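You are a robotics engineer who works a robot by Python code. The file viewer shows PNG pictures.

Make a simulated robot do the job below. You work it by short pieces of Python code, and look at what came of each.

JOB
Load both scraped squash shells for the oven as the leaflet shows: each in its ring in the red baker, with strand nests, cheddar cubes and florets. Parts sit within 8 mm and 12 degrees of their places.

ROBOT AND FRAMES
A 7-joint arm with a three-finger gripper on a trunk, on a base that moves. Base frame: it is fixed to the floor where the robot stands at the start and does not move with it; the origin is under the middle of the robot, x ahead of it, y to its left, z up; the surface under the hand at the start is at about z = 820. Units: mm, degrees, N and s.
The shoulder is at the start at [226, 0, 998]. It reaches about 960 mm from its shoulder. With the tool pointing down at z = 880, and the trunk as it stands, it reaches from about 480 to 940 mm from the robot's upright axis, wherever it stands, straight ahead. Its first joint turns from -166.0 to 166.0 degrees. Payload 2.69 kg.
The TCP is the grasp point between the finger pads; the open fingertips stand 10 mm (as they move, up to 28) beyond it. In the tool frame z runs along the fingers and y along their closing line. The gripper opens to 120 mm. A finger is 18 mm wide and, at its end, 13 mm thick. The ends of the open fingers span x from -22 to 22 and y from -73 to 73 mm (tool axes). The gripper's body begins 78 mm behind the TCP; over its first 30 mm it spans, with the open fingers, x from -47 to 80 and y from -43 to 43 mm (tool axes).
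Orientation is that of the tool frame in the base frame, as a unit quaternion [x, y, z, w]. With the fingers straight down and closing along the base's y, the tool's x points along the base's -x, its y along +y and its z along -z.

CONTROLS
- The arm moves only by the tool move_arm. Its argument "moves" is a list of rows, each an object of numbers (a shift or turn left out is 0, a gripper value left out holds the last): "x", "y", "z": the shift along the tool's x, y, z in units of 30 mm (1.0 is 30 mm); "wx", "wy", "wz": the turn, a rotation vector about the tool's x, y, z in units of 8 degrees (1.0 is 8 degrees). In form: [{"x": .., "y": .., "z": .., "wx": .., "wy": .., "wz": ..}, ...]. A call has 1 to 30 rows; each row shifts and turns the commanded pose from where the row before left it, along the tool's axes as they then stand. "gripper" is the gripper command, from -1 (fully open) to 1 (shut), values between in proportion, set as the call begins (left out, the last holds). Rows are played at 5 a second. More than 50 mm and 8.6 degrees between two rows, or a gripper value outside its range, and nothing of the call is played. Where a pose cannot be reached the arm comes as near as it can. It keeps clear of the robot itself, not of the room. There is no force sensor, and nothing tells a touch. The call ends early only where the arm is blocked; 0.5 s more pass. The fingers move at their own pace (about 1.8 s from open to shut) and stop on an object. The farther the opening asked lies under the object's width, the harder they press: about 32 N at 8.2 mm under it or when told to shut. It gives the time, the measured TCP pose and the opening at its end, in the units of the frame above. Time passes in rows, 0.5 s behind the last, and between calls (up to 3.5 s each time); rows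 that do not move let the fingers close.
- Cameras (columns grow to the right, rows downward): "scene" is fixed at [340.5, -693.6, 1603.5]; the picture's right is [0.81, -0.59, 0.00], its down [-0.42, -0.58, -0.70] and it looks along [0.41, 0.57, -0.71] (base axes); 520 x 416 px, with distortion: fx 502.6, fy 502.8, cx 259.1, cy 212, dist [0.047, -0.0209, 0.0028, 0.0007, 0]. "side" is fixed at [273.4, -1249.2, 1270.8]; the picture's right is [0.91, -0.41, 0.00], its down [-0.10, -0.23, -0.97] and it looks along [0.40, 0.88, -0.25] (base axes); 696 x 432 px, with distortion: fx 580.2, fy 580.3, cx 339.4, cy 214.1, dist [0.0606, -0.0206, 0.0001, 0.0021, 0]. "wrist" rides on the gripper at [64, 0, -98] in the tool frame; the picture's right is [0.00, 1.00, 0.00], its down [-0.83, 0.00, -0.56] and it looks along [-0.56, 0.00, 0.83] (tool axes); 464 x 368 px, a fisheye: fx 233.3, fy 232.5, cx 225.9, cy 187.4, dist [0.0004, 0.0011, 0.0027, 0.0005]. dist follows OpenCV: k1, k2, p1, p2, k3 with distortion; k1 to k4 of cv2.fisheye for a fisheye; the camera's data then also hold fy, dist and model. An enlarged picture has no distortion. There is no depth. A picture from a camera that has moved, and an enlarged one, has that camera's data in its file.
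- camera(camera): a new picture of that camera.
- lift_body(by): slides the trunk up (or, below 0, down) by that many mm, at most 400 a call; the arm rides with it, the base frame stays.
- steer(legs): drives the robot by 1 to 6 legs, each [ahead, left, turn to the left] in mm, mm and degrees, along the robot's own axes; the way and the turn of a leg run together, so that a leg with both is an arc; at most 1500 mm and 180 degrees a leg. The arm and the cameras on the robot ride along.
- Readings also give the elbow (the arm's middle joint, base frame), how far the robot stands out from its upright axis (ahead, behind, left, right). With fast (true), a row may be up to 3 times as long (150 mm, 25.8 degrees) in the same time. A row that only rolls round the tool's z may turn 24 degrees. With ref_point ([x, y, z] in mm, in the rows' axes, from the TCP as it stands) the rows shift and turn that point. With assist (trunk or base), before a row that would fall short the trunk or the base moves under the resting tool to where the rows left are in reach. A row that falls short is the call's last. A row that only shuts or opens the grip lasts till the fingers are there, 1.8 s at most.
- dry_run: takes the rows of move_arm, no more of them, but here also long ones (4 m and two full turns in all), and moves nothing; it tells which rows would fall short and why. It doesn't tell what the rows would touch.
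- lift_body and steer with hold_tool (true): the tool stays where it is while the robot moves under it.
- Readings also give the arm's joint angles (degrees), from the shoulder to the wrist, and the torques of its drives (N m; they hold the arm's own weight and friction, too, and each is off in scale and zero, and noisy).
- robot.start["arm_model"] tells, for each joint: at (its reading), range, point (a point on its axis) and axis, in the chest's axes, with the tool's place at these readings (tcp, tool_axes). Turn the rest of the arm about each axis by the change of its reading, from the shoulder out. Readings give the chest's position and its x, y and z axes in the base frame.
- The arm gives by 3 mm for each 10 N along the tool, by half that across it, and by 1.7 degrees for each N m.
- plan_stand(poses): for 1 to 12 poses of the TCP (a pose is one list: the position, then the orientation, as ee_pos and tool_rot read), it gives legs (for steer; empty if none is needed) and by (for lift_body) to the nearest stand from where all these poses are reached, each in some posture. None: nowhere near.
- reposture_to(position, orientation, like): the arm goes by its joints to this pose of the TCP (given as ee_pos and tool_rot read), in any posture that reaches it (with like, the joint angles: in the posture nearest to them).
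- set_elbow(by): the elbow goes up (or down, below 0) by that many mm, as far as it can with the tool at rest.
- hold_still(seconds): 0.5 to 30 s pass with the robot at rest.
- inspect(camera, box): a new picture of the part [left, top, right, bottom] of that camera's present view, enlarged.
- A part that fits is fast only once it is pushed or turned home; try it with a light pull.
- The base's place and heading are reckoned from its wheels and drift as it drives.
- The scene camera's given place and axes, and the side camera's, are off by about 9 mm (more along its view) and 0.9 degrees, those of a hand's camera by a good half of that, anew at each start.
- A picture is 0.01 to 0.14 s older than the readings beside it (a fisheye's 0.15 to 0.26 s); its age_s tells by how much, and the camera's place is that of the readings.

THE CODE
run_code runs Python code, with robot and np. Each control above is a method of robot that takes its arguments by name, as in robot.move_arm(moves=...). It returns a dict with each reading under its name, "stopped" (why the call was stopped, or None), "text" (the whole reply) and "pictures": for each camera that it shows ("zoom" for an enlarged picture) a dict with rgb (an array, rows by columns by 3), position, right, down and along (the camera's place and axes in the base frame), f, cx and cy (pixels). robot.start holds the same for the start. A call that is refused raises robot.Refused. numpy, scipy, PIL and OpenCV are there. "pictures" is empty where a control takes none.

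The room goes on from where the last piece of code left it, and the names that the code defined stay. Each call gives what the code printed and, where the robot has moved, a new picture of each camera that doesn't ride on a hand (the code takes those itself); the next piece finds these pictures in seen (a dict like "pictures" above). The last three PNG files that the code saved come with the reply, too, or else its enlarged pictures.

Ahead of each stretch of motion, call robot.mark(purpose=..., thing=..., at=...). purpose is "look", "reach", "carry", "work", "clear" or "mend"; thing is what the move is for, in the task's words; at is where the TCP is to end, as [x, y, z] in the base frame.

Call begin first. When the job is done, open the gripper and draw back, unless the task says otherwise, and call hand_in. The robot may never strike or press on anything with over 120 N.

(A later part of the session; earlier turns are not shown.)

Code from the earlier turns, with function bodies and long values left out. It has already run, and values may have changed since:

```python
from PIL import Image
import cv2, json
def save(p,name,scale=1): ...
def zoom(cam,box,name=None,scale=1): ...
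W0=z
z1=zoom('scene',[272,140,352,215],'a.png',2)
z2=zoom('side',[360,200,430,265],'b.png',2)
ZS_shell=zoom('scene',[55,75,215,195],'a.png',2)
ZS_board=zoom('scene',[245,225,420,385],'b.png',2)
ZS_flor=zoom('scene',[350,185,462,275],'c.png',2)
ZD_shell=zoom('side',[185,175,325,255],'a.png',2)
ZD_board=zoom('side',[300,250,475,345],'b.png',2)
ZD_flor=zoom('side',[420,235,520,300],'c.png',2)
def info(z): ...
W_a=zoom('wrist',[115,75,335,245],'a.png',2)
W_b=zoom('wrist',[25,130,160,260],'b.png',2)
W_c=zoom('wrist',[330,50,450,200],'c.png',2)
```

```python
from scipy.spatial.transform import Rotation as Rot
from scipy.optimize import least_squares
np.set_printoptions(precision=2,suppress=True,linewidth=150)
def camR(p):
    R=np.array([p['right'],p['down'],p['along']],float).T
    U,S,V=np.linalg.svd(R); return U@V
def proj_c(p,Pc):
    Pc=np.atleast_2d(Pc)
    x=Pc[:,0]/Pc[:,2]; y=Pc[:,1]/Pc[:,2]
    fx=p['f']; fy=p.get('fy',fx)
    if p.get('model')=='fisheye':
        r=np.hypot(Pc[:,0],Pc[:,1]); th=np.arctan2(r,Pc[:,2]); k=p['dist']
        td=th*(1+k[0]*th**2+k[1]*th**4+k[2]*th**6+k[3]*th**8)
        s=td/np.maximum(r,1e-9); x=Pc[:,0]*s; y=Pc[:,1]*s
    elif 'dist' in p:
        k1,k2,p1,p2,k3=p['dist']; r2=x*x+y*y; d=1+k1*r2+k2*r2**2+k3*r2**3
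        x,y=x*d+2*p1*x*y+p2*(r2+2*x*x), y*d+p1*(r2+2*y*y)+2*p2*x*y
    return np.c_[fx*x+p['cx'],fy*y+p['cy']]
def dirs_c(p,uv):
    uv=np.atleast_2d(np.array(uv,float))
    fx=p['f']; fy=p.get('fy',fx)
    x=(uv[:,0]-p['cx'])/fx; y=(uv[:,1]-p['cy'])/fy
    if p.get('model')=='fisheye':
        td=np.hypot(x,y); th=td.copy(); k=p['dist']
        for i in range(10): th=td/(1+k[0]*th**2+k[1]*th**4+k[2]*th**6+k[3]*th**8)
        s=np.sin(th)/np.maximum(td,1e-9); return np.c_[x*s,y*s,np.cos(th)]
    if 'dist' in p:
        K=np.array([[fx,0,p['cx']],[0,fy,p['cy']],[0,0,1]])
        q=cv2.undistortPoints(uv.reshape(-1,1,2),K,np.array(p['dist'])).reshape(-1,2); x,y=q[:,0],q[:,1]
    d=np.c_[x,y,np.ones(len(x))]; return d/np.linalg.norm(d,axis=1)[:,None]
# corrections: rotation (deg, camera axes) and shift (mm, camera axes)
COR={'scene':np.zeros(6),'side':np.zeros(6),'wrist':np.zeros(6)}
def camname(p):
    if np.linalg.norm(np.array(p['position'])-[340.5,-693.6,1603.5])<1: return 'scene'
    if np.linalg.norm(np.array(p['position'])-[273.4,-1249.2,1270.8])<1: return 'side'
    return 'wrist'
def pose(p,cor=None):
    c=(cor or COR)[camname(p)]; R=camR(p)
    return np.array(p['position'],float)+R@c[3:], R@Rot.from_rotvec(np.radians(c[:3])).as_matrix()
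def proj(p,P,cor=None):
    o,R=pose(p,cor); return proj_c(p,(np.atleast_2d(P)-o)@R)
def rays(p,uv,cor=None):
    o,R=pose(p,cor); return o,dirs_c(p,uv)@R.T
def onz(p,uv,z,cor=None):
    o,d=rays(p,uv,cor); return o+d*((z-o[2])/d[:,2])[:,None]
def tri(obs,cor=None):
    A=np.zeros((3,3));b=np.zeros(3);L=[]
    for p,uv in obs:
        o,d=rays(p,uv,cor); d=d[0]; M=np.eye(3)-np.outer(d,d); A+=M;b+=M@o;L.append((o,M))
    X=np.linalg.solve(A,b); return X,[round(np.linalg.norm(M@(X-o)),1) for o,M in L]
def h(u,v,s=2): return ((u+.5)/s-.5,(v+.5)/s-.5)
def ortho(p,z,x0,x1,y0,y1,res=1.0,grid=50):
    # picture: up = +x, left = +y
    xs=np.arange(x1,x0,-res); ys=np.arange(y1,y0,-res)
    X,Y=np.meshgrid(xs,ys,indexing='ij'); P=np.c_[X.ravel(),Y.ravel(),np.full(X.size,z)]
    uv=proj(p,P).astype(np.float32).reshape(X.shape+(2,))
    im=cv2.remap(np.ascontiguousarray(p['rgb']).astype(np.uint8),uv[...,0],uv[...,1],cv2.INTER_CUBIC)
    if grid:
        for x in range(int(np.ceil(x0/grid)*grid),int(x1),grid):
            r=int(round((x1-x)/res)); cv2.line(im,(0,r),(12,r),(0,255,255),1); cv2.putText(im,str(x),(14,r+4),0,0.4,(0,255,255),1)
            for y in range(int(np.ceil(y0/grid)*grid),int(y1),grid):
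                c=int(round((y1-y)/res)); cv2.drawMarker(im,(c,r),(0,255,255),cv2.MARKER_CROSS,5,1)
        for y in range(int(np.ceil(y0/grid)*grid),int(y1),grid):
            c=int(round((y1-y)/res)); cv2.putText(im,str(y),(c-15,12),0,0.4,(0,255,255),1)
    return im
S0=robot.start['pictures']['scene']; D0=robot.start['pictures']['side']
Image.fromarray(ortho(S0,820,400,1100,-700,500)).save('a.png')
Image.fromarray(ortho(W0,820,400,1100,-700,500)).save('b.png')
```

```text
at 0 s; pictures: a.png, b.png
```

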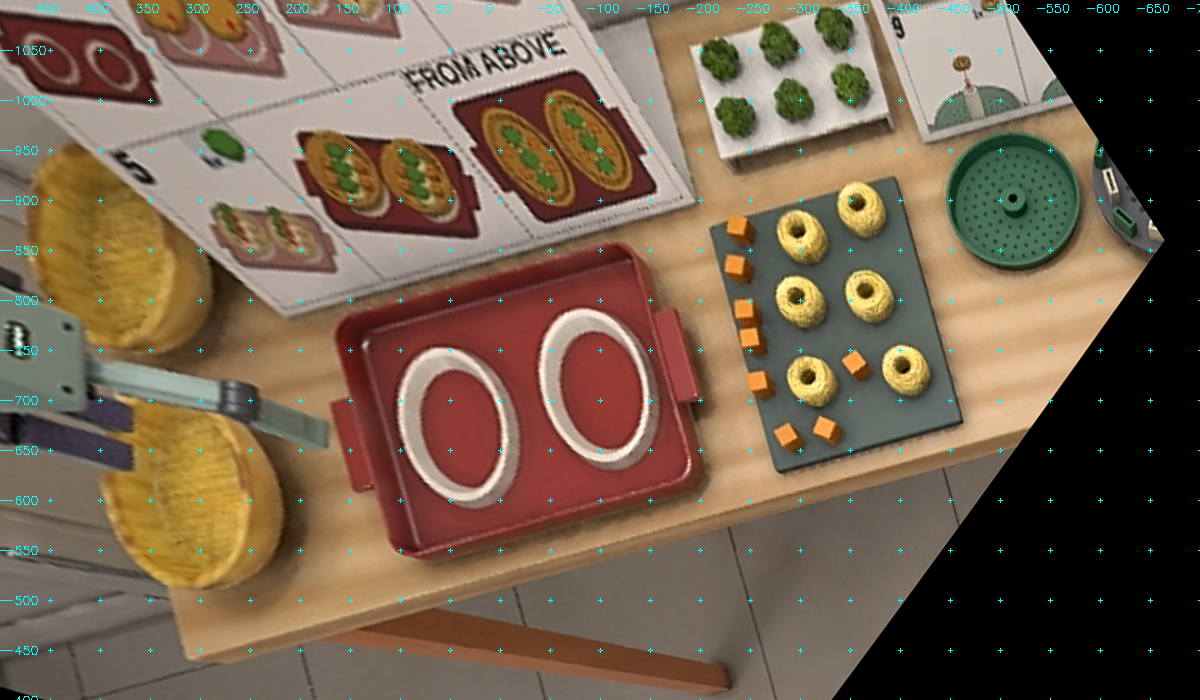

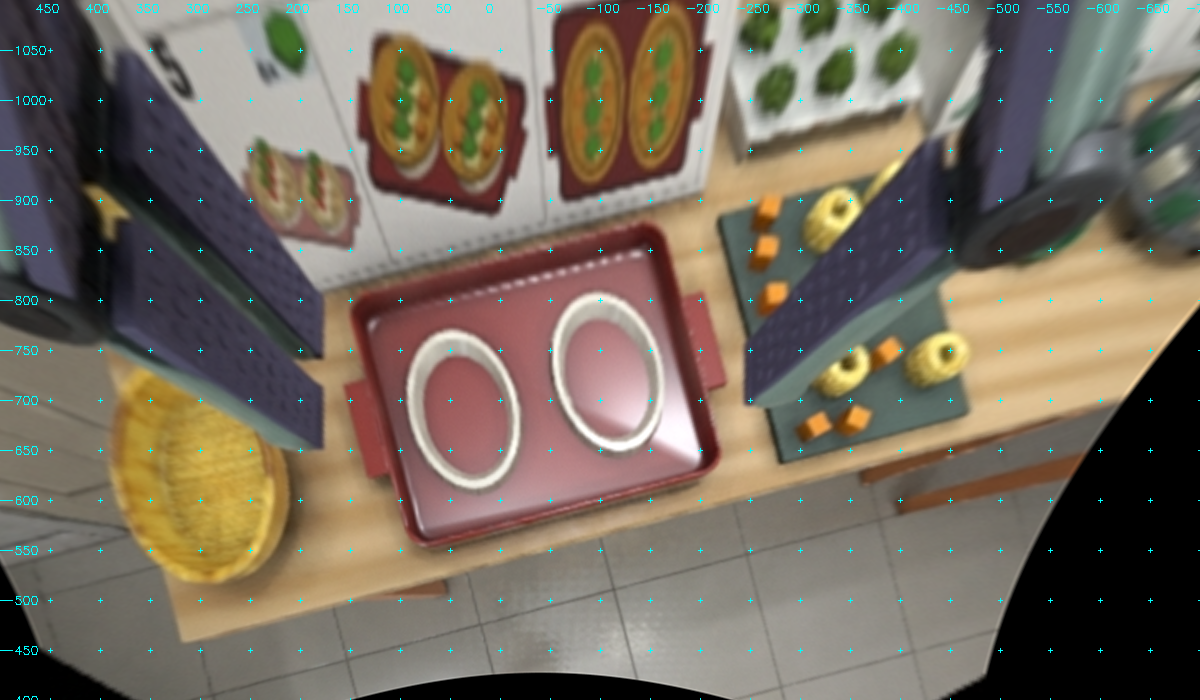

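```python
ZS_bak=zoom('scene',[112,150,305,298],'a.png',2)
ZD_bak=zoom('side',[215,215,385,300],'b.png',2)
W_d=zoom('wrist',[145,205,365,345],'c.png',2)
ZS_top=z1; ZD_top=z2
```

```text
at 0 s; pictures: a.png, b.png, c.png
```

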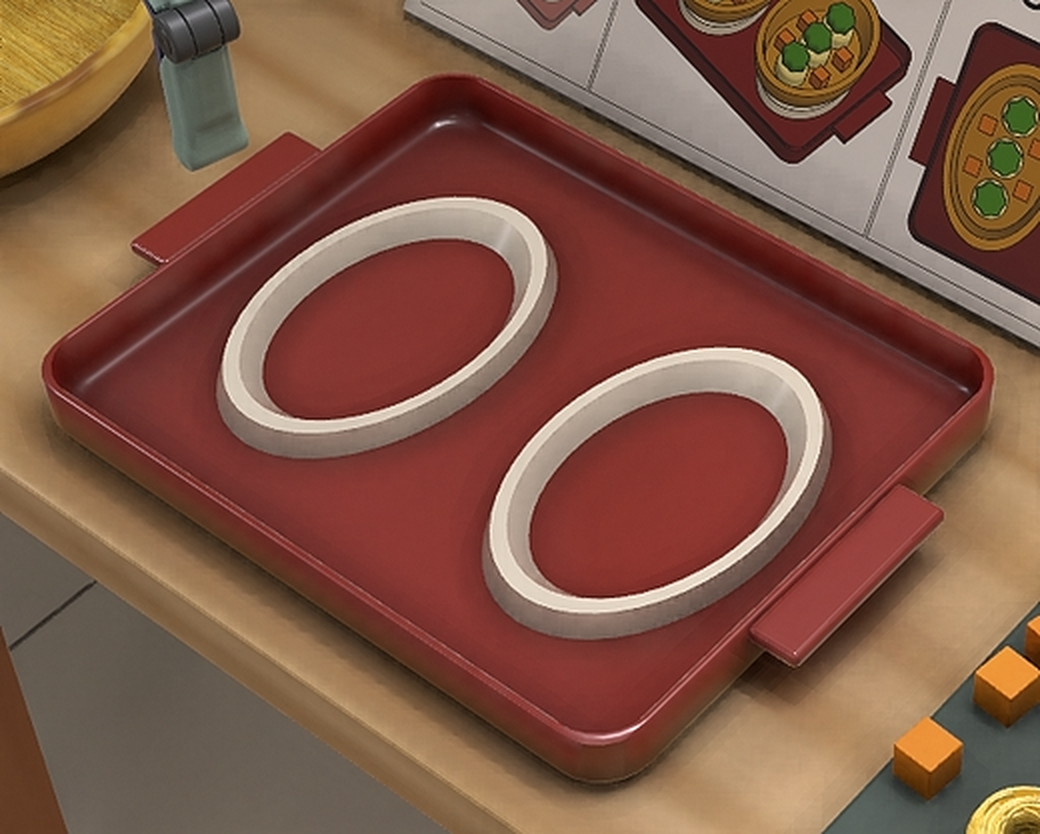

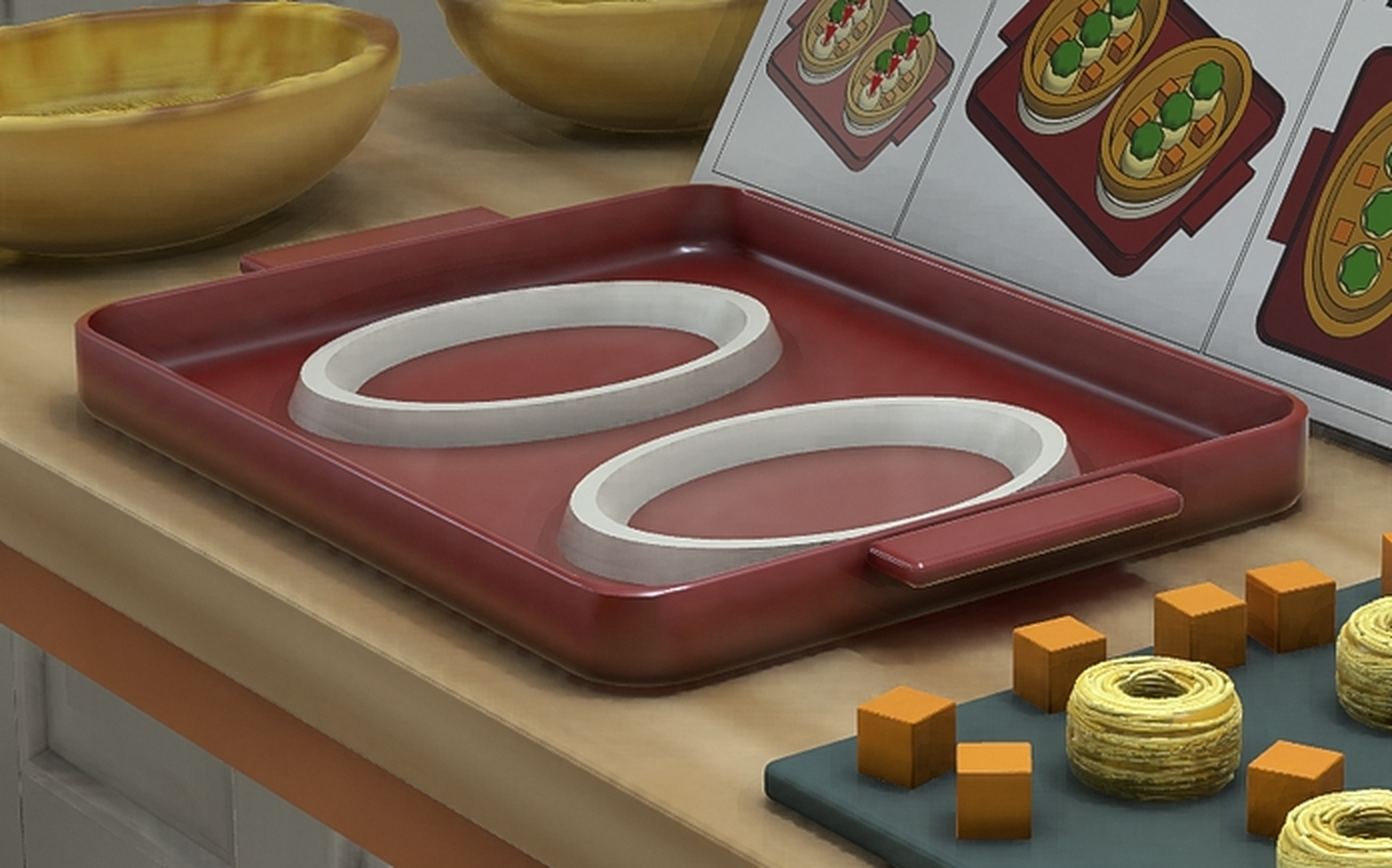

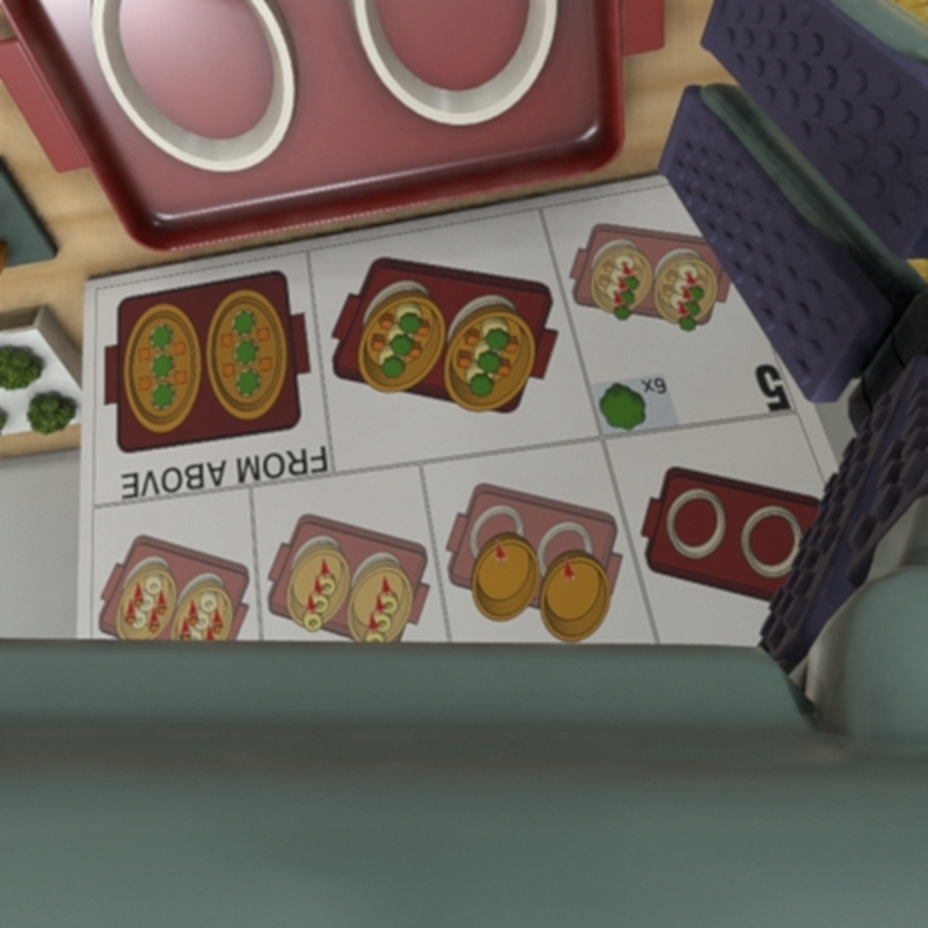

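```python
OBS={}
def ob(name,*a):
    for p,u,v in a: OBS.setdefault(name,[]).append((p,h(u,v)))
ob('La',(ZS_bak,590,93),(ZD_bak,895,236),(W_d,541,210))
ob('Lb',(ZS_bak,866,235),(ZD_bak,1204,353),(W_d,308,252))
ob('Lc',(ZD_top,842,852),(W_d,96,290))
ob('Ld',(ZS_top,980,255),(ZD_top,1136,137),(W_d,95,506))
ob('Le',(ZS_top,522,41),(ZD_top,724,24),(W_d,252,489))
ob('hLn',(ZS_bak,132,245),(ZD_bak,241,258),(W_a,861,357))
ob('hLf',(ZS_bak,288,132),(ZD_bak,480,206),(W_a,861,541))
ob('hRn',(ZS_bak,795,657),(ZD_bak,920,567),(W_a,92,541))
ob('hRf',(ZS_bak,942,509),(ZD_bak,1181,494),(W_a,174,682))
ob('rNL',(ZS_flor,60,357),(ZD_flor,139,387),(W_b,830,738))
ob('rNR',(ZS_flor,767,725),(ZD_flor,980,689),(W_b,552,789))
ob('bNL',(ZS_board,97,478),(ZD_board,68,437),(W_b,561,169))
ob('bFL',(ZS_board,497,49),(W_b,860,641))
ob('bFR',(ZS_board,938,290),(ZD_board,1341,424))
ob('bNR',(ZS_board,572,795),(ZD_board,588,712),(W_b,133,291))
ob('n1',(ZS_board,366,399),(ZD_board,447,359),(W_b,487,399))
ob('n2',(ZS_board,573,571),(ZD_board,659,492),(W_b,267,413))
ob('n3',(ZS_board,514,270),(ZD_board,707,299))
ob('n4',(ZS_board,657,390),(ZD_board,858,390))
ob('n5',(ZS_board,647,188),(ZD_board,928,264),(W_b,627,650))
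ob('n6',(ZS_board,814,257),(ZD_board,1140,327))
ob('c1',(ZS_board,197,440),(ZD_board,205,379))
ob('c2',(ZS_board,282,506),(ZD_board,291,432))
ob('c3',(ZS_board,484,467),(ZD_board,585,433))
ob('c4',(ZS_board,268,313),(ZD_board,355,309))
ob('c5',(ZS_board,346,242),(ZD_board,491,276))
ob('c6',(ZS_board,396,198),(ZD_board,580,254))
ob('c7',(ZS_board,467,131),(ZD_board,708,221))
ob('c8',(ZS_board,546,90),(ZD_board,837,205))
LEVEL=[['hLn','hLf','hRn','hRf'],['rNL','rNR'],['bNL','bFL','bFR','bNR'],['n%d'%i for i in range(1,7)],['c%d'%i for i in range(1,9)],['La','Lb','Lc'],['Ld','Le']]
def BA():
    names=list(OBS); X0=np.array([tri(OBS[n])[0] for n in names])
    def unpack(x): return {'scene':x[:6],'side':x[6:12],'wrist':x[12:18]},dict(zip(names,x[18:].reshape(-1,3)))
    def f(x):
        c,L=unpack(x); r=[]
        for n in names:
            for p,uv in OBS[n]:
                o,d=rays(p,uv,c); v=L[n]-o; r+=list(np.cross(d[0],v)/0.6)
        for g in LEVEL:
            zz=np.array([L[n][2] for n in g]); r+=list((zz-zz.mean())/0.2)
        for k,s in (('scene',1),('side',1),('wrist',.55)):
            r+=list(c[k][:3]/(0.55*s))+list(c[k][3:]/(np.array([5,5,8])*s))
        return np.array(r)
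    s=least_squares(f,np.r_[COR['scene'],COR['side'],COR['wrist'],X0.ravel()],loss='soft_l1',f_scale=2)
    return unpack(s.x)
c,LM=BA(); COR.update(c); print(COR)
for n in OBS: print(n,LM[n],tri(OBS[n])[1])
```

```text
{'scene': array([ 0.22,  0.32,  0.38,  1.16, -2.13, 14.53]), 'side': array([-0.43, -0.49, -0.23, -2.99, -4.01, -8.58]), 'wrist': array([ 0.04, -0.27, -0.38, -0.71, -0.51,  1.78])}
La [823.56 100.26 835.01] [np.float64(0.8), np.float64(0.3), np.float64(0.6)]
Lb [863.21 -45.06 835.  ] [np.float64(0.5), np.float64(0.5), np.float64(0.4)]
Lc [ 901.89 -190.64  835.04] [np.float64(0.5), np.float64(0.5)]
Ld [ 965.15 -172.62  948.16] [np.float64(0.3), np.float64(0.3), np.float64(0.2)]
Le [940.29 -75.87 948.3 ] [np.float64(0.6), np.float64(0.4), np.float64(0.8)]
hLn [613.26 115.37 849.35] [np.float64(0.1), np.float64(0.2), np.float64(0.3)]
hLf [697.45 138.49 849.41] [np.float64(0.5), np.float64(0.2), np.float64(0.3)]
hRn [ 701.53 -212.3   849.31] [np.float64(0.2), np.float64(0.2), np.float64(0.0)]
hRf [ 785.25 -190.21  849.36] [np.float64(0.4), np.float64(0.3), np.float64(0.3)]
rNL [ 929.77 -235.62  845.19] [np.float64(1.1), np.float64(0.3), np.float64(1.1)]
rNR [ 974.14 -395.55  845.01] [np.float64(0.3), np.float64(0.2), np.float64(0.2)]
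bNL [ 634.83 -276.93  831.95] [np.float64(1.1), np.float64(1.1), np.float64(0.7)]
bFL [ 873.29 -214.31  832.02] [np.float64(0.7), np.float64(0.7)]
bFR [ 922.12 -394.84  832.08] [np.float64(0.2), np.float64(0.2)]
bNR [ 684.14 -457.78  832.08] [np.float64(0.2), np.float64(0.4), np.float64(0.6)]
n1 [ 716.46 -319.86  855.41] [np.float64(0.5), np.float64(0.4), np.float64(0.9)]
n2 [ 725.81 -409.5   855.38] [np.float64(0.5), np.float64(0.1), np.float64(0.5)]
n3 [ 792.34 -309.6   855.36] [np.float64(0.1), np.float64(0.1)]
n4 [ 796.74 -375.67  855.37] [np.float64(0.0), np.float64(0.0)]
n5 [ 855.2  -310.97  855.38] [np.float64(0.4), np.float64(0.2), np.float64(0.2)]
n6 [ 880.44 -368.35  855.36] [np.float64(0.1), np.float64(0.1)]
c1 [ 663.19 -295.9   849.8 ] [np.float64(0.1), np.float64(0.1)]
c2 [ 669.69 -332.82  849.78] [np.float64(0.0), np.float64(0.0)]
c3 [ 732.41 -361.06  849.79] [np.float64(0.2), np.float64(0.2)]
c4 [ 714.78 -269.28  849.82] [np.float64(0.1), np.float64(0.1)]
c5 [ 756.28 -261.7   849.8 ] [np.float64(0.1), np.float64(0.1)]
c6 [ 783.81 -257.1   849.8 ] [np.float64(0.1), np.float64(0.1)]
c7 [ 825.61 -248.76  849.8 ] [np.float64(0.2), np.float64(0.2)]
c8 [ 862.84 -251.48  849.79] [np.float64(0.3), np.float64(0.3)]
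at 0 s; pictures: none, as the robot has not moved
```

```python
ZS_gr=zoom('scene',[85,90,175,180],'a.png',2)
ZD_gr=zoom('side',[185,85,295,170],'b.png',2)
W_e=zoom('wrist',[315,130,445,290],'c.png',2)
```

```text
at 0 s; pictures: a.png, b.png, c.png
```

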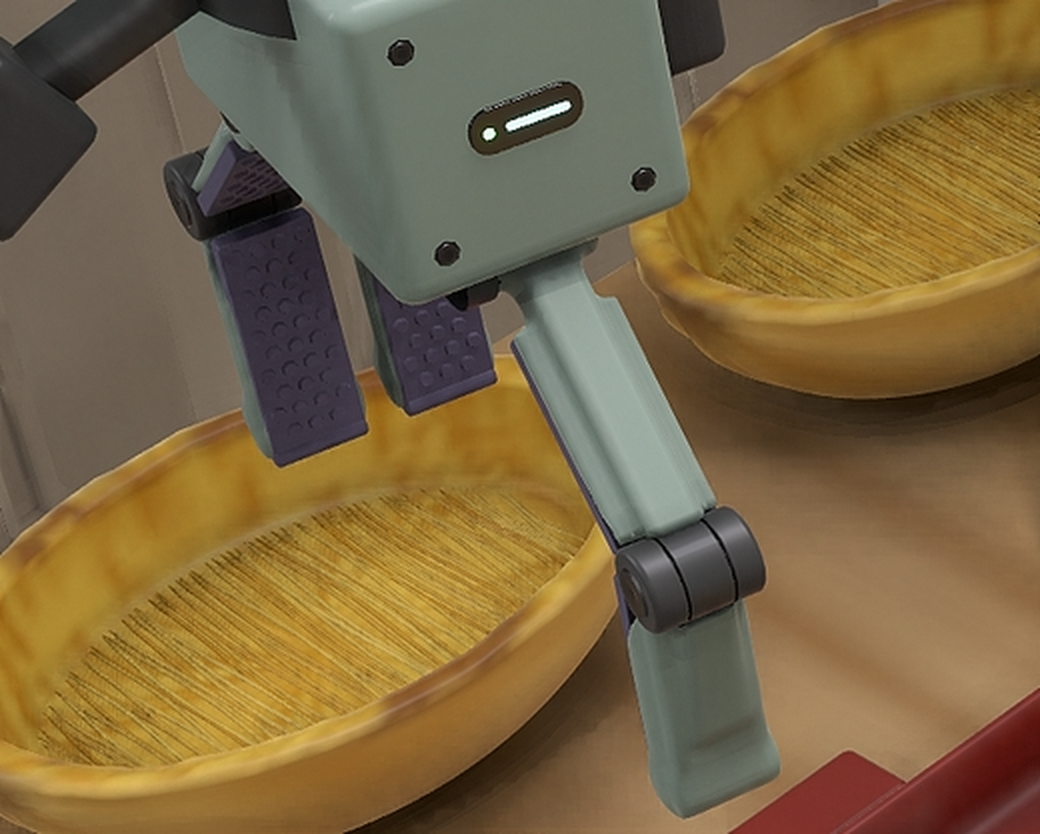

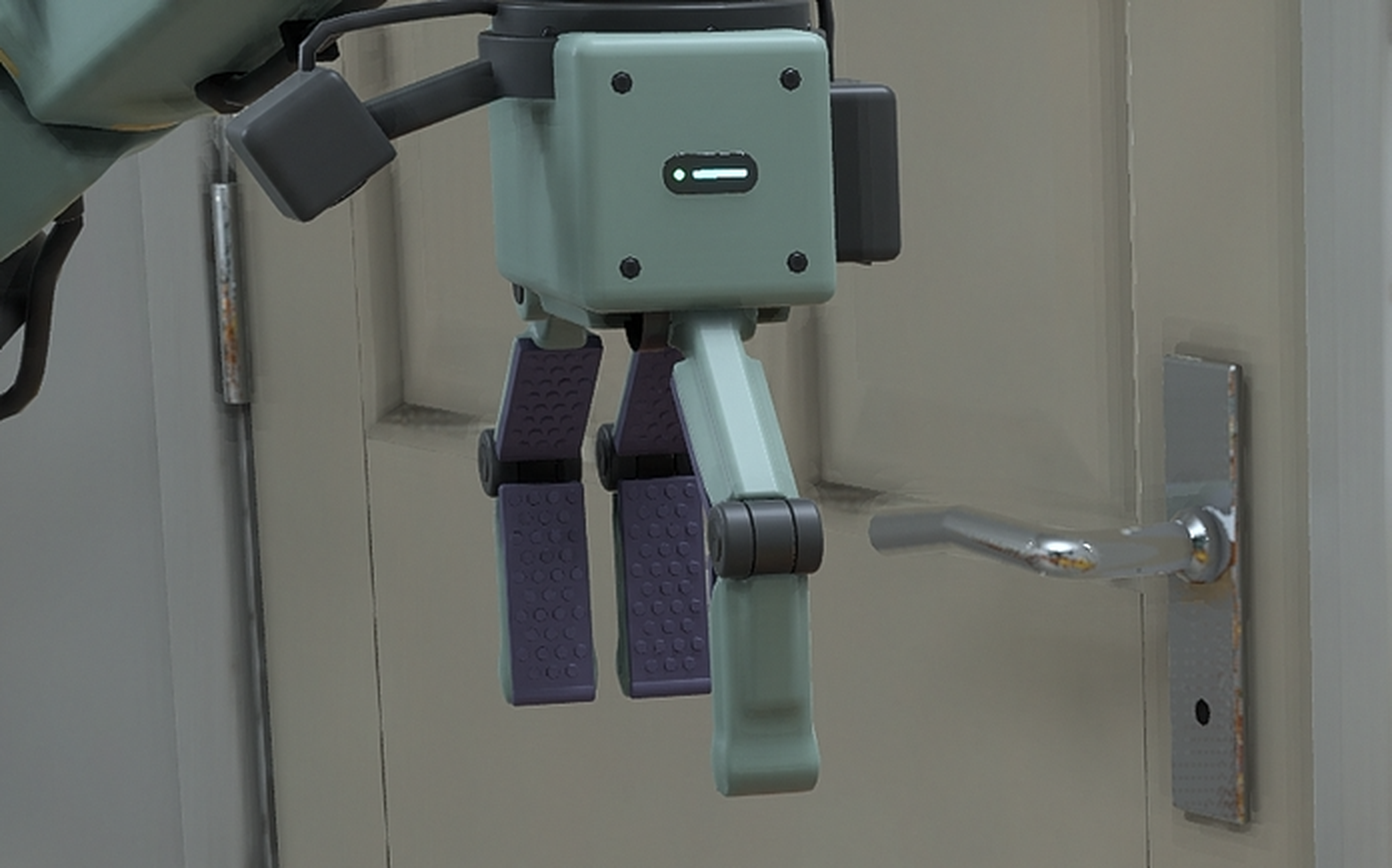

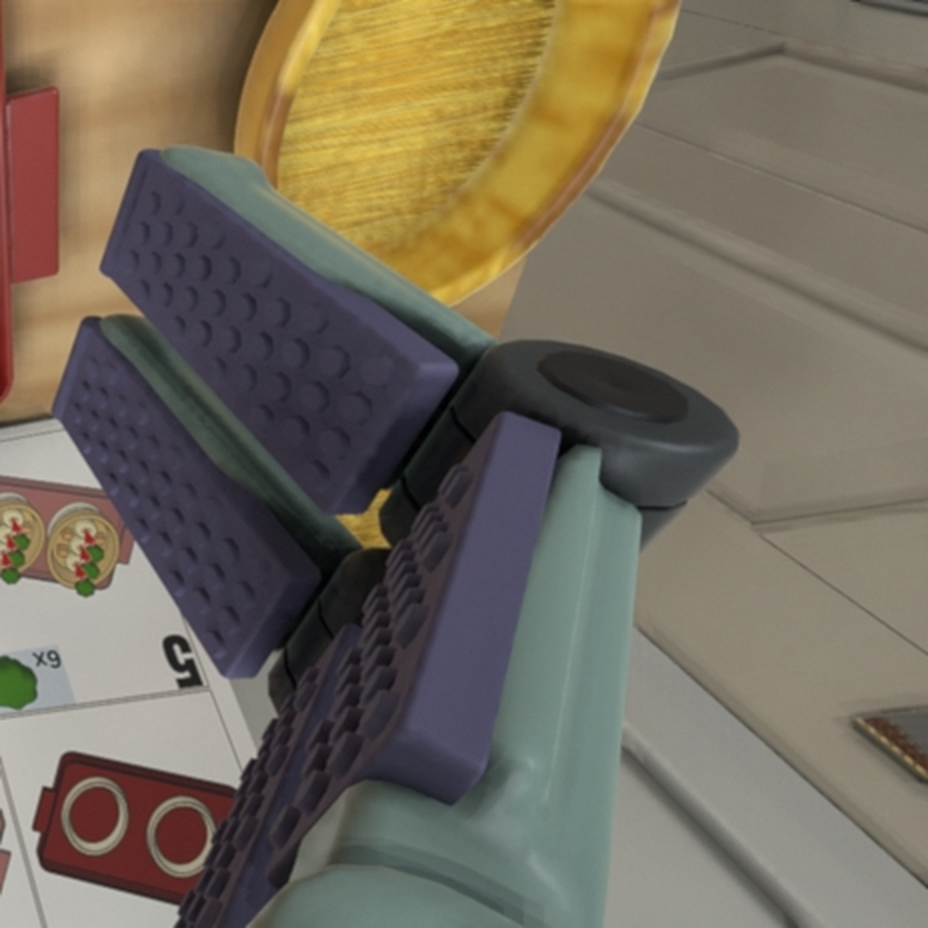

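```python
P0=np.array(robot.start['ee_pos']); 
# exact tool frame from the wrist camera's data
Rtc=np.array([[0,1,0],[-0.8312,0,-0.5560],[-0.5560,0,0.8312]]).T
Rtc=Rtc/np.linalg.norm(Rtc,axis=0)
def toolof(w):
    R=camR(w)@Rtc.T; return np.array(w['position'])-R@np.array([64,0,-98.]),R
print(toolof(W0),Rot.from_quat(robot.start['tool_rot']).as_matrix())
R0=Rot.from_quat(robot.start['tool_rot']).as_matrix()
print('cam in tool',R0.T@(W0['position']-P0)); print(np.round(R0.T@camR(W0),4).tolist())
ob('A1',(ZS_gr,277,465),(ZD_gr,512,704),(W_e,141,153))
ob('A2',(ZS_gr,367,433),(ZD_gr,596,701),(W_e,101,270))
ob('B1',(ZS_gr,408,414),(ZD_gr,632,697),(W_e,84,320))
ob('B2',(ZS_gr,496,383),(W_e,53,413))
ob('s1',(ZS_gr,401,52),(ZD_gr,621,82)); ob('s2',(ZS_shell,546,108),(ZD_gr,790,79)); ob('s3',(ZS_gr,447,253),(ZD_gr,630,267)); ob('s4',(ZS_gr,643,180),(ZD_gr,797,262))
for n in ['A1','A2','B1','B2','s1','s2','s3','s4']:
    X,e=tri(OBS[n]); print(n,R0.T@(X-P0),e)
for uv in [(708,311),(746,441)]:
    o,d=rays(W_b,h(*uv)); o=R0.T@(o-P0); d=R0.T@d[0]; print('thumb',o+d*(-60-o[1])/d[1])
```

```text
(array([ 570.69,  -37.46, 1079.59]), array([[-1., -0., -0.],
       [-0.,  1., -0.],
       [ 0., -0., -1.]])) [[-1. -0. -0.]
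 [ 0.  1. -0.]
 [ 0. -0. -1.]]
cam in tool [ 66.4    0.   -98.67]
[[0.0038, -0.8301, -0.5576], [1.0, 0.0026, 0.0029], [-0.0009, -0.5576, 0.8301]]
A1 [24.71 60.71  4.81] [np.float64(0.5), np.float64(0.7), np.float64(0.5)]
A2 [ 6.71 61.    5.45] [np.float64(0.4), np.float64(0.3), np.float64(0.3)]
B1 [-1.42 60.81  4.89] [np.float64(0.5), np.float64(0.4), np.float64(0.4)]
B2 [-18.96  60.47   4.64] [np.float64(0.1), np.float64(0.1)]
s1 [  19.92  -42.06 -132.23] [np.float64(0.4), np.float64(0.4)]
s2 [ -14.22  -41.6  -132.18] [np.float64(0.4), np.float64(0.4)]
s3 [ 19.81 -42.02 -96.31] [np.float64(0.3), np.float64(0.3)]
s4 [-14.02 -42.15 -96.28] [np.float64(0.3), np.float64(0.3)]
thumb [ 10.96 -60.     5.38]
thumb [ -7.05 -60.     4.81]
at 0 s; pictures: none, as the robot has not moved
```

```python
r=robot.camera(camera='wrist'); print(r['text']); print(r.keys()); info(r['pictures']['wrist'])
r=robot.dry_run(moves=[{'z':0.1}]); print(r['text'])
import inspect as _i
print([m for m in dir(robot) if not m.startswith('_')])
```

```text
taken
dict_keys(['stopped', 'text', 'taken', 'pictures'])
{'position': array([ 506.7,  -37.6, 1177.6]), 'right': array([-0.,  1., -0.]), 'down': array([0.83, 0.  , 0.56]), 'along': array([ 0.56,  0.  , -0.83]), 'f': 233.3, 'cx': 225.9, 'cy': 187.4, 'fy': 232.5, 'dist': array([0., 0., 0., 0.]), 'model': 'fisheye', 'age_s': 0.187, 'rgb': (368, 464, 3)}
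every row is in reach
['Refused', 'start']
at 0 s; pictures: scene, side
```

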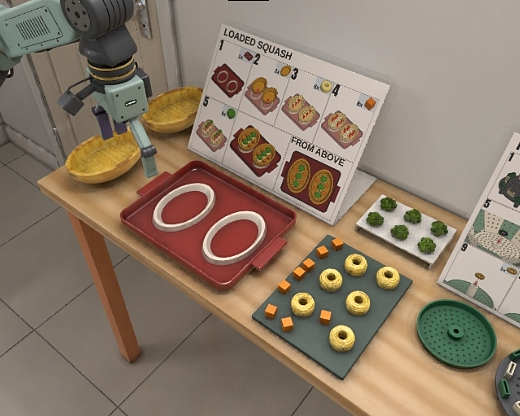

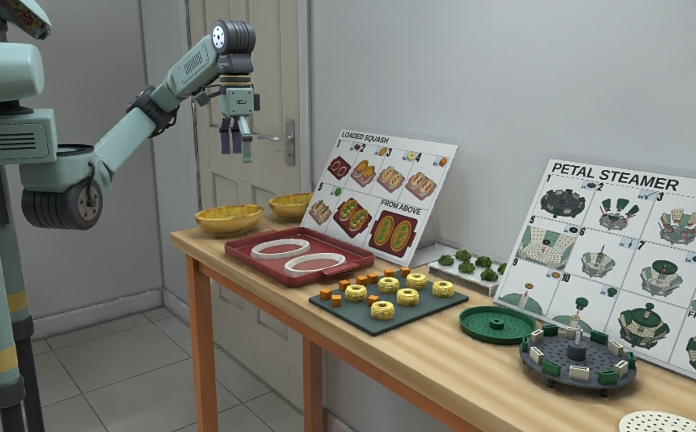

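```python
ob('T1',(W_b,708,311)); ob('T2',(W_b,746,441))
TOOLPT={'A1':(21.8,60,9.6),'A2':(4.1,60,9.6),'B1':(-4.1,60,9.6),'B2':(-21.8,60,9.6),'T1':(8.9,-60,9.6),'T2':(-8.9,-60,9.6)}
def BA():
    names=list(OBS); X0=np.array([tri(OBS[n])[0] if n not in TOOLPT else P0+R0@TOOLPT[n] for n in names])
    def unpack(x): return {'scene':x[:6],'side':x[6:12],'wrist':x[12:18]},dict(zip(names,x[18:].reshape(-1,3)))
    def f(x):
        c,L=unpack(x); r=[]
        for n in names:
            for p,uv in OBS[n]:
                o,d=rays(p,uv,c); v=L[n]-o; r+=list(np.cross(d[0],v)/0.5)
            if n in TOOLPT: r+=list((R0.T@(L[n]-P0)-TOOLPT[n])/0.4)
        for g in LEVEL:
            zz=np.array([L[n][2] for n in g]); r+=list((zz-zz.mean())/0.2)
        for k,s in (('scene',1),('side',1),('wrist',.55)):
            r+=list(c[k][:3]/(0.55*s))+list(c[k][3:]/(np.array([5,5,8])*s))
        return np.array(r)
    s=least_squares(f,np.r_[COR['scene'],COR['side'],COR['wrist'],X0.ravel()],loss='soft_l1',f_scale=2)
    return unpack(s.x)
c,LM=BA(); COR.update(c); print(COR)
for n in OBS:
    if len(OBS[n])>1: print(n,LM[n],[float(e) for e in tri(OBS[n])[1]])
for n in ['A1','A2','B1','B2','T1','T2','s1','s2','s3','s4']: print(n,R0.T@(LM[n]-P0))
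o,R=pose(W0); print('cam in tool',R0.T@(o-P0),R0.T@R)
```

```text
{'scene': array([ 0.24,  0.46,  0.41,  1.43,  0.93, 19.03]), 'side': array([-0.49, -0.37, -0.18, -2.81, -1.23, -6.97]), 'wrist': array([-0.02, -0.42, -0.32, -0.73, -1.27,  7.4 ])}
La [826.35  98.68 830.66] [0.8, 0.3, 0.5]
Lb [865.77 -46.48 830.64] [0.5, 0.5, 0.4]
Lc [ 904.15 -192.06  830.71] [0.5, 0.5]
Ld [ 967.48 -174.04  943.73] [0.3, 0.2, 0.2]
Le [942.73 -77.32 943.89] [0.6, 0.3, 0.8]
hLn [616.21 114.05 845.07] [0.1, 0.2, 0.3]
hLf [700.32 136.94 845.14] [0.5, 0.2, 0.3]
hRn [ 703.83 -213.22  845.01] [0.2, 0.2, 0.1]
hRf [ 787.55 -191.34  845.08] [0.3, 0.3, 0.3]
rNL [ 931.83 -237.11  841.09] [1.1, 0.3, 1.0]
rNR [ 975.95 -397.    840.89] [0.2, 0.1, 0.1]
bNL [ 637.02 -277.69  827.86] [1.2, 1.2, 0.9]
bFL [ 875.45 -215.65  827.94] [0.7, 0.7]
bFR [ 923.92 -396.14  828.02] [0.2, 0.2]
bNR [ 685.92 -458.53  828.03] [0.2, 0.4, 0.5]
n1 [ 718.49 -320.77  851.29] [0.5, 0.3, 0.8]
n2 [ 727.67 -410.36  851.27] [0.4, 0.1, 0.6]
n3 [ 794.35 -310.72  851.22] [0.0, 0.0]
n4 [ 798.64 -376.71  851.23] [0.1, 0.1]
n5 [ 857.19 -312.21  851.24] [0.4, 0.3, 0.1]
n6 [ 882.33 -369.54  851.22] [0.1, 0.1]
c1 [ 665.26 -296.86  845.75] [0.1, 0.1]
c2 [ 671.71 -333.72  845.72] [0.0, 0.0]
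c3 [ 734.33 -362.04  845.72] [0.2, 0.2]
c4 [ 716.86 -270.39  845.76] [0.1, 0.1]
c5 [ 758.35 -262.89  845.73] [0.1, 0.1]
c6 [ 785.87 -258.34  845.74] [0.1, 0.1]
c7 [ 827.66 -250.09  845.73] [0.2, 0.2]
c8 [ 864.88 -252.86  845.71] [0.3, 0.3]
A1 [ 550.99   22.2  1069.24] [0.2, 0.3, 0.3]
A2 [ 568.77   22.16 1068.94] [0.2, 0.2, 0.1]
B1 [ 577.     22.2  1069.15] [0.2, 0.1, 0.1]
B2 [ 594.64   22.18 1068.96] [0.1, 0.1]
s1 [ 555.46  -81.49 1206.94] [0.1, 0.1]
s2 [ 589.57  -80.94 1206.77] [0.1, 0.1]
s3 [ 555.52  -81.47 1171.09] [0.0, 0.0]
s4 [ 589.33  -81.53 1170.93] [0.0, 0.0]
A1 [21.9  60.02  9.48]
A2 [ 4.11 59.98  9.75]
B1 [-4.11 60.02  9.52]
B2 [-21.76  60.     9.67]
T1 [  8.88 -59.96   9.61]
T2 [ -9.02 -60.04   9.49]
s1 [  17.7   -43.95 -128.02]
s2 [ -16.41  -43.39 -127.91]
s3 [ 17.57 -43.86 -92.16]
s4 [-16.24 -43.92 -92.08]
cam in tool [ 63.33  -0.71 -91.82] [[ 0.   -0.83 -0.56]
 [ 1.    0.01 -0.  ]
 [ 0.01 -0.56  0.83]]
at 0 s; pictures: none, as the robot has not moved
```

```python
from scipy.ndimage import map_coordinates, gaussian_filter
def ell(cx,cy,z,a,b,yaw,t):
    c,s=np.cos(np.radians(yaw)),np.sin(np.radians(yaw)); x=a*np.cos(t); y=b*np.sin(t)
    return np.c_[cx+c*x-s*y,cy+s*x+c*y,np.full(len(t),z)]
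def draw(p,curves,name=None,s=2,pts=(),col=(0,255,255)):
    im=np.array(Image.fromarray(p['rgb'].astype(np.uint8)).resize((p['rgb'].shape[1]*s,p['rgb'].shape[0]*s),Image.LANCZOS))
    for C in curves:
        uv=(proj(p,C)+.5)*s-.5
        cv2.polylines(im,[np.round(uv*16).astype(np.int32)],False,col,1,cv2.LINE_AA,4)
    for P in pts:
        uv=(proj(p,P)[0]+.5)*s-.5; cv2.drawMarker(im,(int(round(uv[0])),int(round(uv[1]))),(255,0,255),cv2.MARKER_CROSS,9,1)
    if name: Image.fromarray(im).save(name)
    return im
def edges(p,C,chan,sign,w=4,closed=True,thr=3):
    # C: 3D curve; search along the image normal (pointing away from the curve's centre)
    uv=proj(p,C); tg=np.roll(uv,-1,0)-np.roll(uv,1,0) if closed else np.gradient(uv,axis=0)
    n=np.c_[tg[:,1],-tg[:,0]]; n/=np.linalg.norm(n,axis=1)[:,None]
    if closed and ((uv-uv.mean(0))*n).sum()<0: n=-n
    ss=np.arange(-w,w+.01,.25); Q=uv[:,None,:]+ss[None,:,None]*n[:,None,:]
    v=map_coordinates(chan,[Q[...,1],Q[...,0]],order=1,mode='nearest'); g=np.gradient(v,.25,axis=1)
    g=g*sign if sign else np.abs(g)
    k=g.argmax(1); ok=(g.max(1)>thr)&(k>0)&(k<len(ss)-1)&(uv[:,0]>3)&(uv[:,1]>3)&(uv[:,0]<chan.shape[1]-3)&(uv[:,1]<chan.shape[0]-3)
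    gg=np.maximum(g-0.6*g.max(1)[:,None],0); off=(gg*ss).sum(1)/np.maximum(gg.sum(1),1e-9)
    off=np.where(np.abs(off-ss[k])<1,off,ss[k])
    return uv+off[:,None]*n,n,ok
T=np.linspace(0,2*np.pi,120,endpoint=False)
def G(p,ch=1,sg=.7): return gaussian_filter(p['rgb'][...,ch].astype(float),sg)
# ring tops: rough from picked points
def fit_ell_pts(P):
    def f(x):
        c,s=np.cos(np.radians(x[4])),np.sin(np.radians(x[4])); d=P[:,:2]-x[:2]; u=d@[c,s]; v=d@[-s,c]
        return (np.hypot(u/x[2],v/x[3])-1)*np.sqrt(x[2]*x[3])
    s=least_squares(f,[*P[:,:2].mean(0),80,55,15]); return s.x,np.abs(s.fun).max()
for pts in ([(622,331),(738,470),(630,628),(509,470),(540,370),(705,375),(710,582),(542,572)],[(290,414),(441,580),(365,681),(214,500),(385,462),(260,622)]):
    print(fit_ell_pts(onz(W_a,[h(*q) for q in pts],838)))
# leaflet plane
Lp=np.array([LM[k] for k in ['La','Lb','Lc','Ld','Le']]); e1=Lp[2]-Lp[0]; e1[2]=0; e1/=np.linalg.norm(e1); nrm=np.linalg.svd(Lp-Lp.mean(0))[2][2]; e2=np.cross(nrm,e1); e2*=np.sign(e2[2]); e2/=np.linalg.norm(e2)
print(e1,e2,(Lp-Lp[1])@e1,(Lp-Lp[1])@e2)
def rect(p,res=.16):
    U,V=np.meshgrid(np.arange(-8,160,res),np.arange(138,-8,-res)); P=Lp[1]+U.ravel()[:,None]*e1+V.ravel()[:,None]*e2
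    uv=proj(p,P).astype(np.float32).reshape(U.shape+(2,)); return cv2.remap(p['rgb'].astype(np.uint8),uv[...,0],uv[...,1],cv2.INTER_CUBIC)
LT1=rect(ZS_top); LT2=rect(ZD_top); Image.fromarray(LT1).save('a.png'); Image.fromarray(LT2).save('b.png')
```

```text
(array([681.02,  29.01,  74.94,  49.79,  15.03]), np.float64(0.7795524171069731))
(array([ 717.97, -105.61,   74.93,   49.51,   15.63]), np.float64(0.07656863808841381))
[ 0.26 -0.97  0.  ] [0.49 0.13 0.86] [-150.42    0.    150.55  149.51   49.68] [ -0.27   0.    -0.22 130.57 131.27]
at 0 s; pictures: a.png, b.png
```

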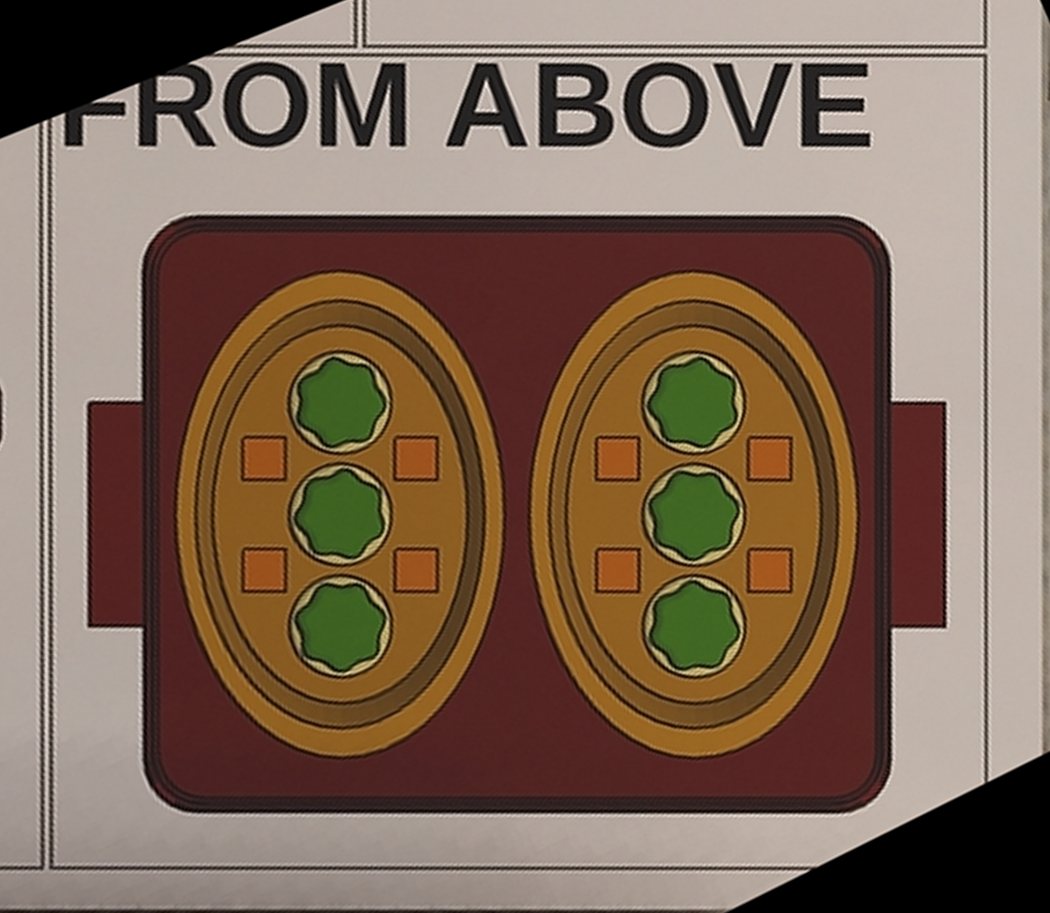

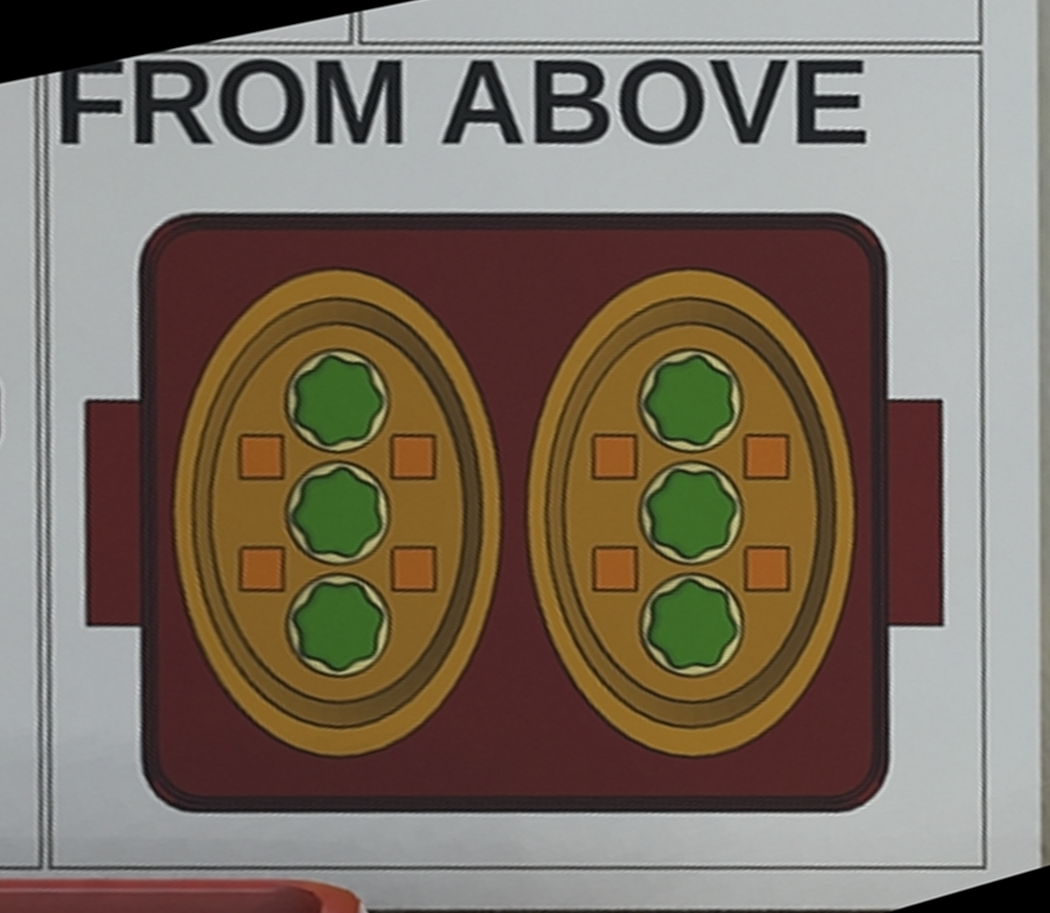

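```python
# ring fit on the top face's outer and inner edges
def fit_rings(pics,x0,it=4):
    x=np.array(x0,float)
    def curves(x):
        cx,cy,yaw,sep,z,a,b,ai,bi=x; v=np.array([-np.sin(np.radians(yaw)),np.cos(np.radians(yaw))])
        return [(ell(cx+s*sep/2*v[0],cy+s*sep/2*v[1],z,A,B,yaw,T),sg) for s in (1,-1) for A,B,sg in ((a,b,-1),(ai,bi,1))]
    for i in range(it):
        E=[[edges(p,C,G(p),sg,w=3 if i==0 else 2) for C,sg in curves(x)] for p in pics]
        def f(x):
            r=[]
            for p,Ep in zip(pics,E):
                for (C,sg),(q,n,ok) in zip(curves(x),Ep): r.append(((proj(p,C)-q)*n).sum(1)[ok])
            return np.concatenate(r)
        s=least_squares(f,x,loss='cauchy',f_scale=.5); x=s.x
    print(np.median(np.abs(s.fun)))
    return x,[c for c,_ in curves(x)]
RG,cs=fit_rings([ZS_bak,ZD_bak,W_a],[699.5,-38.3,15.3,139.6,838,75,49.6,69,45.5]); print(RG)
draw(ZS_bak,cs,'a.png')
# shells: picked rim points
rim1={'S':[(66,610),(80,572),(130,505),(190,455),(290,410)],'W':[(546,480),(520,400),(450,374),(535,560),(500,645),(440,730),(345,808)]}
for z in (870,875,880):
    P=np.r_[onz(ZS_shell,[h(*q) for q in rim1['S']],z),onz(W_c,[h(*q) for q in rim1['W']],z),onz(ZD_shell,[h(*q) for q in [(96,436),(180,388),(400,345),(620,331),(760,350)]],z)]
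    print(z,fit_ell_pts(P))
```

```text
0.2596387034223839
[701.92 -38.49  14.77 141.35 834.38  75.46  50.84  67.88  45.67]
870 (array([ 185595.29, -860542.67,    8907.14,  880519.63,      12.13]), np.float64(2.253113331659424))
875 (array([615.53, 236.5 , 100.03,  76.78,  13.74]), np.float64(6.441976550377904))
880 (array([611.25, 230.73,  95.64,  72.8 ,  13.01]), np.float64(6.399425964777644))
at 0 s; pictures: a.png
```

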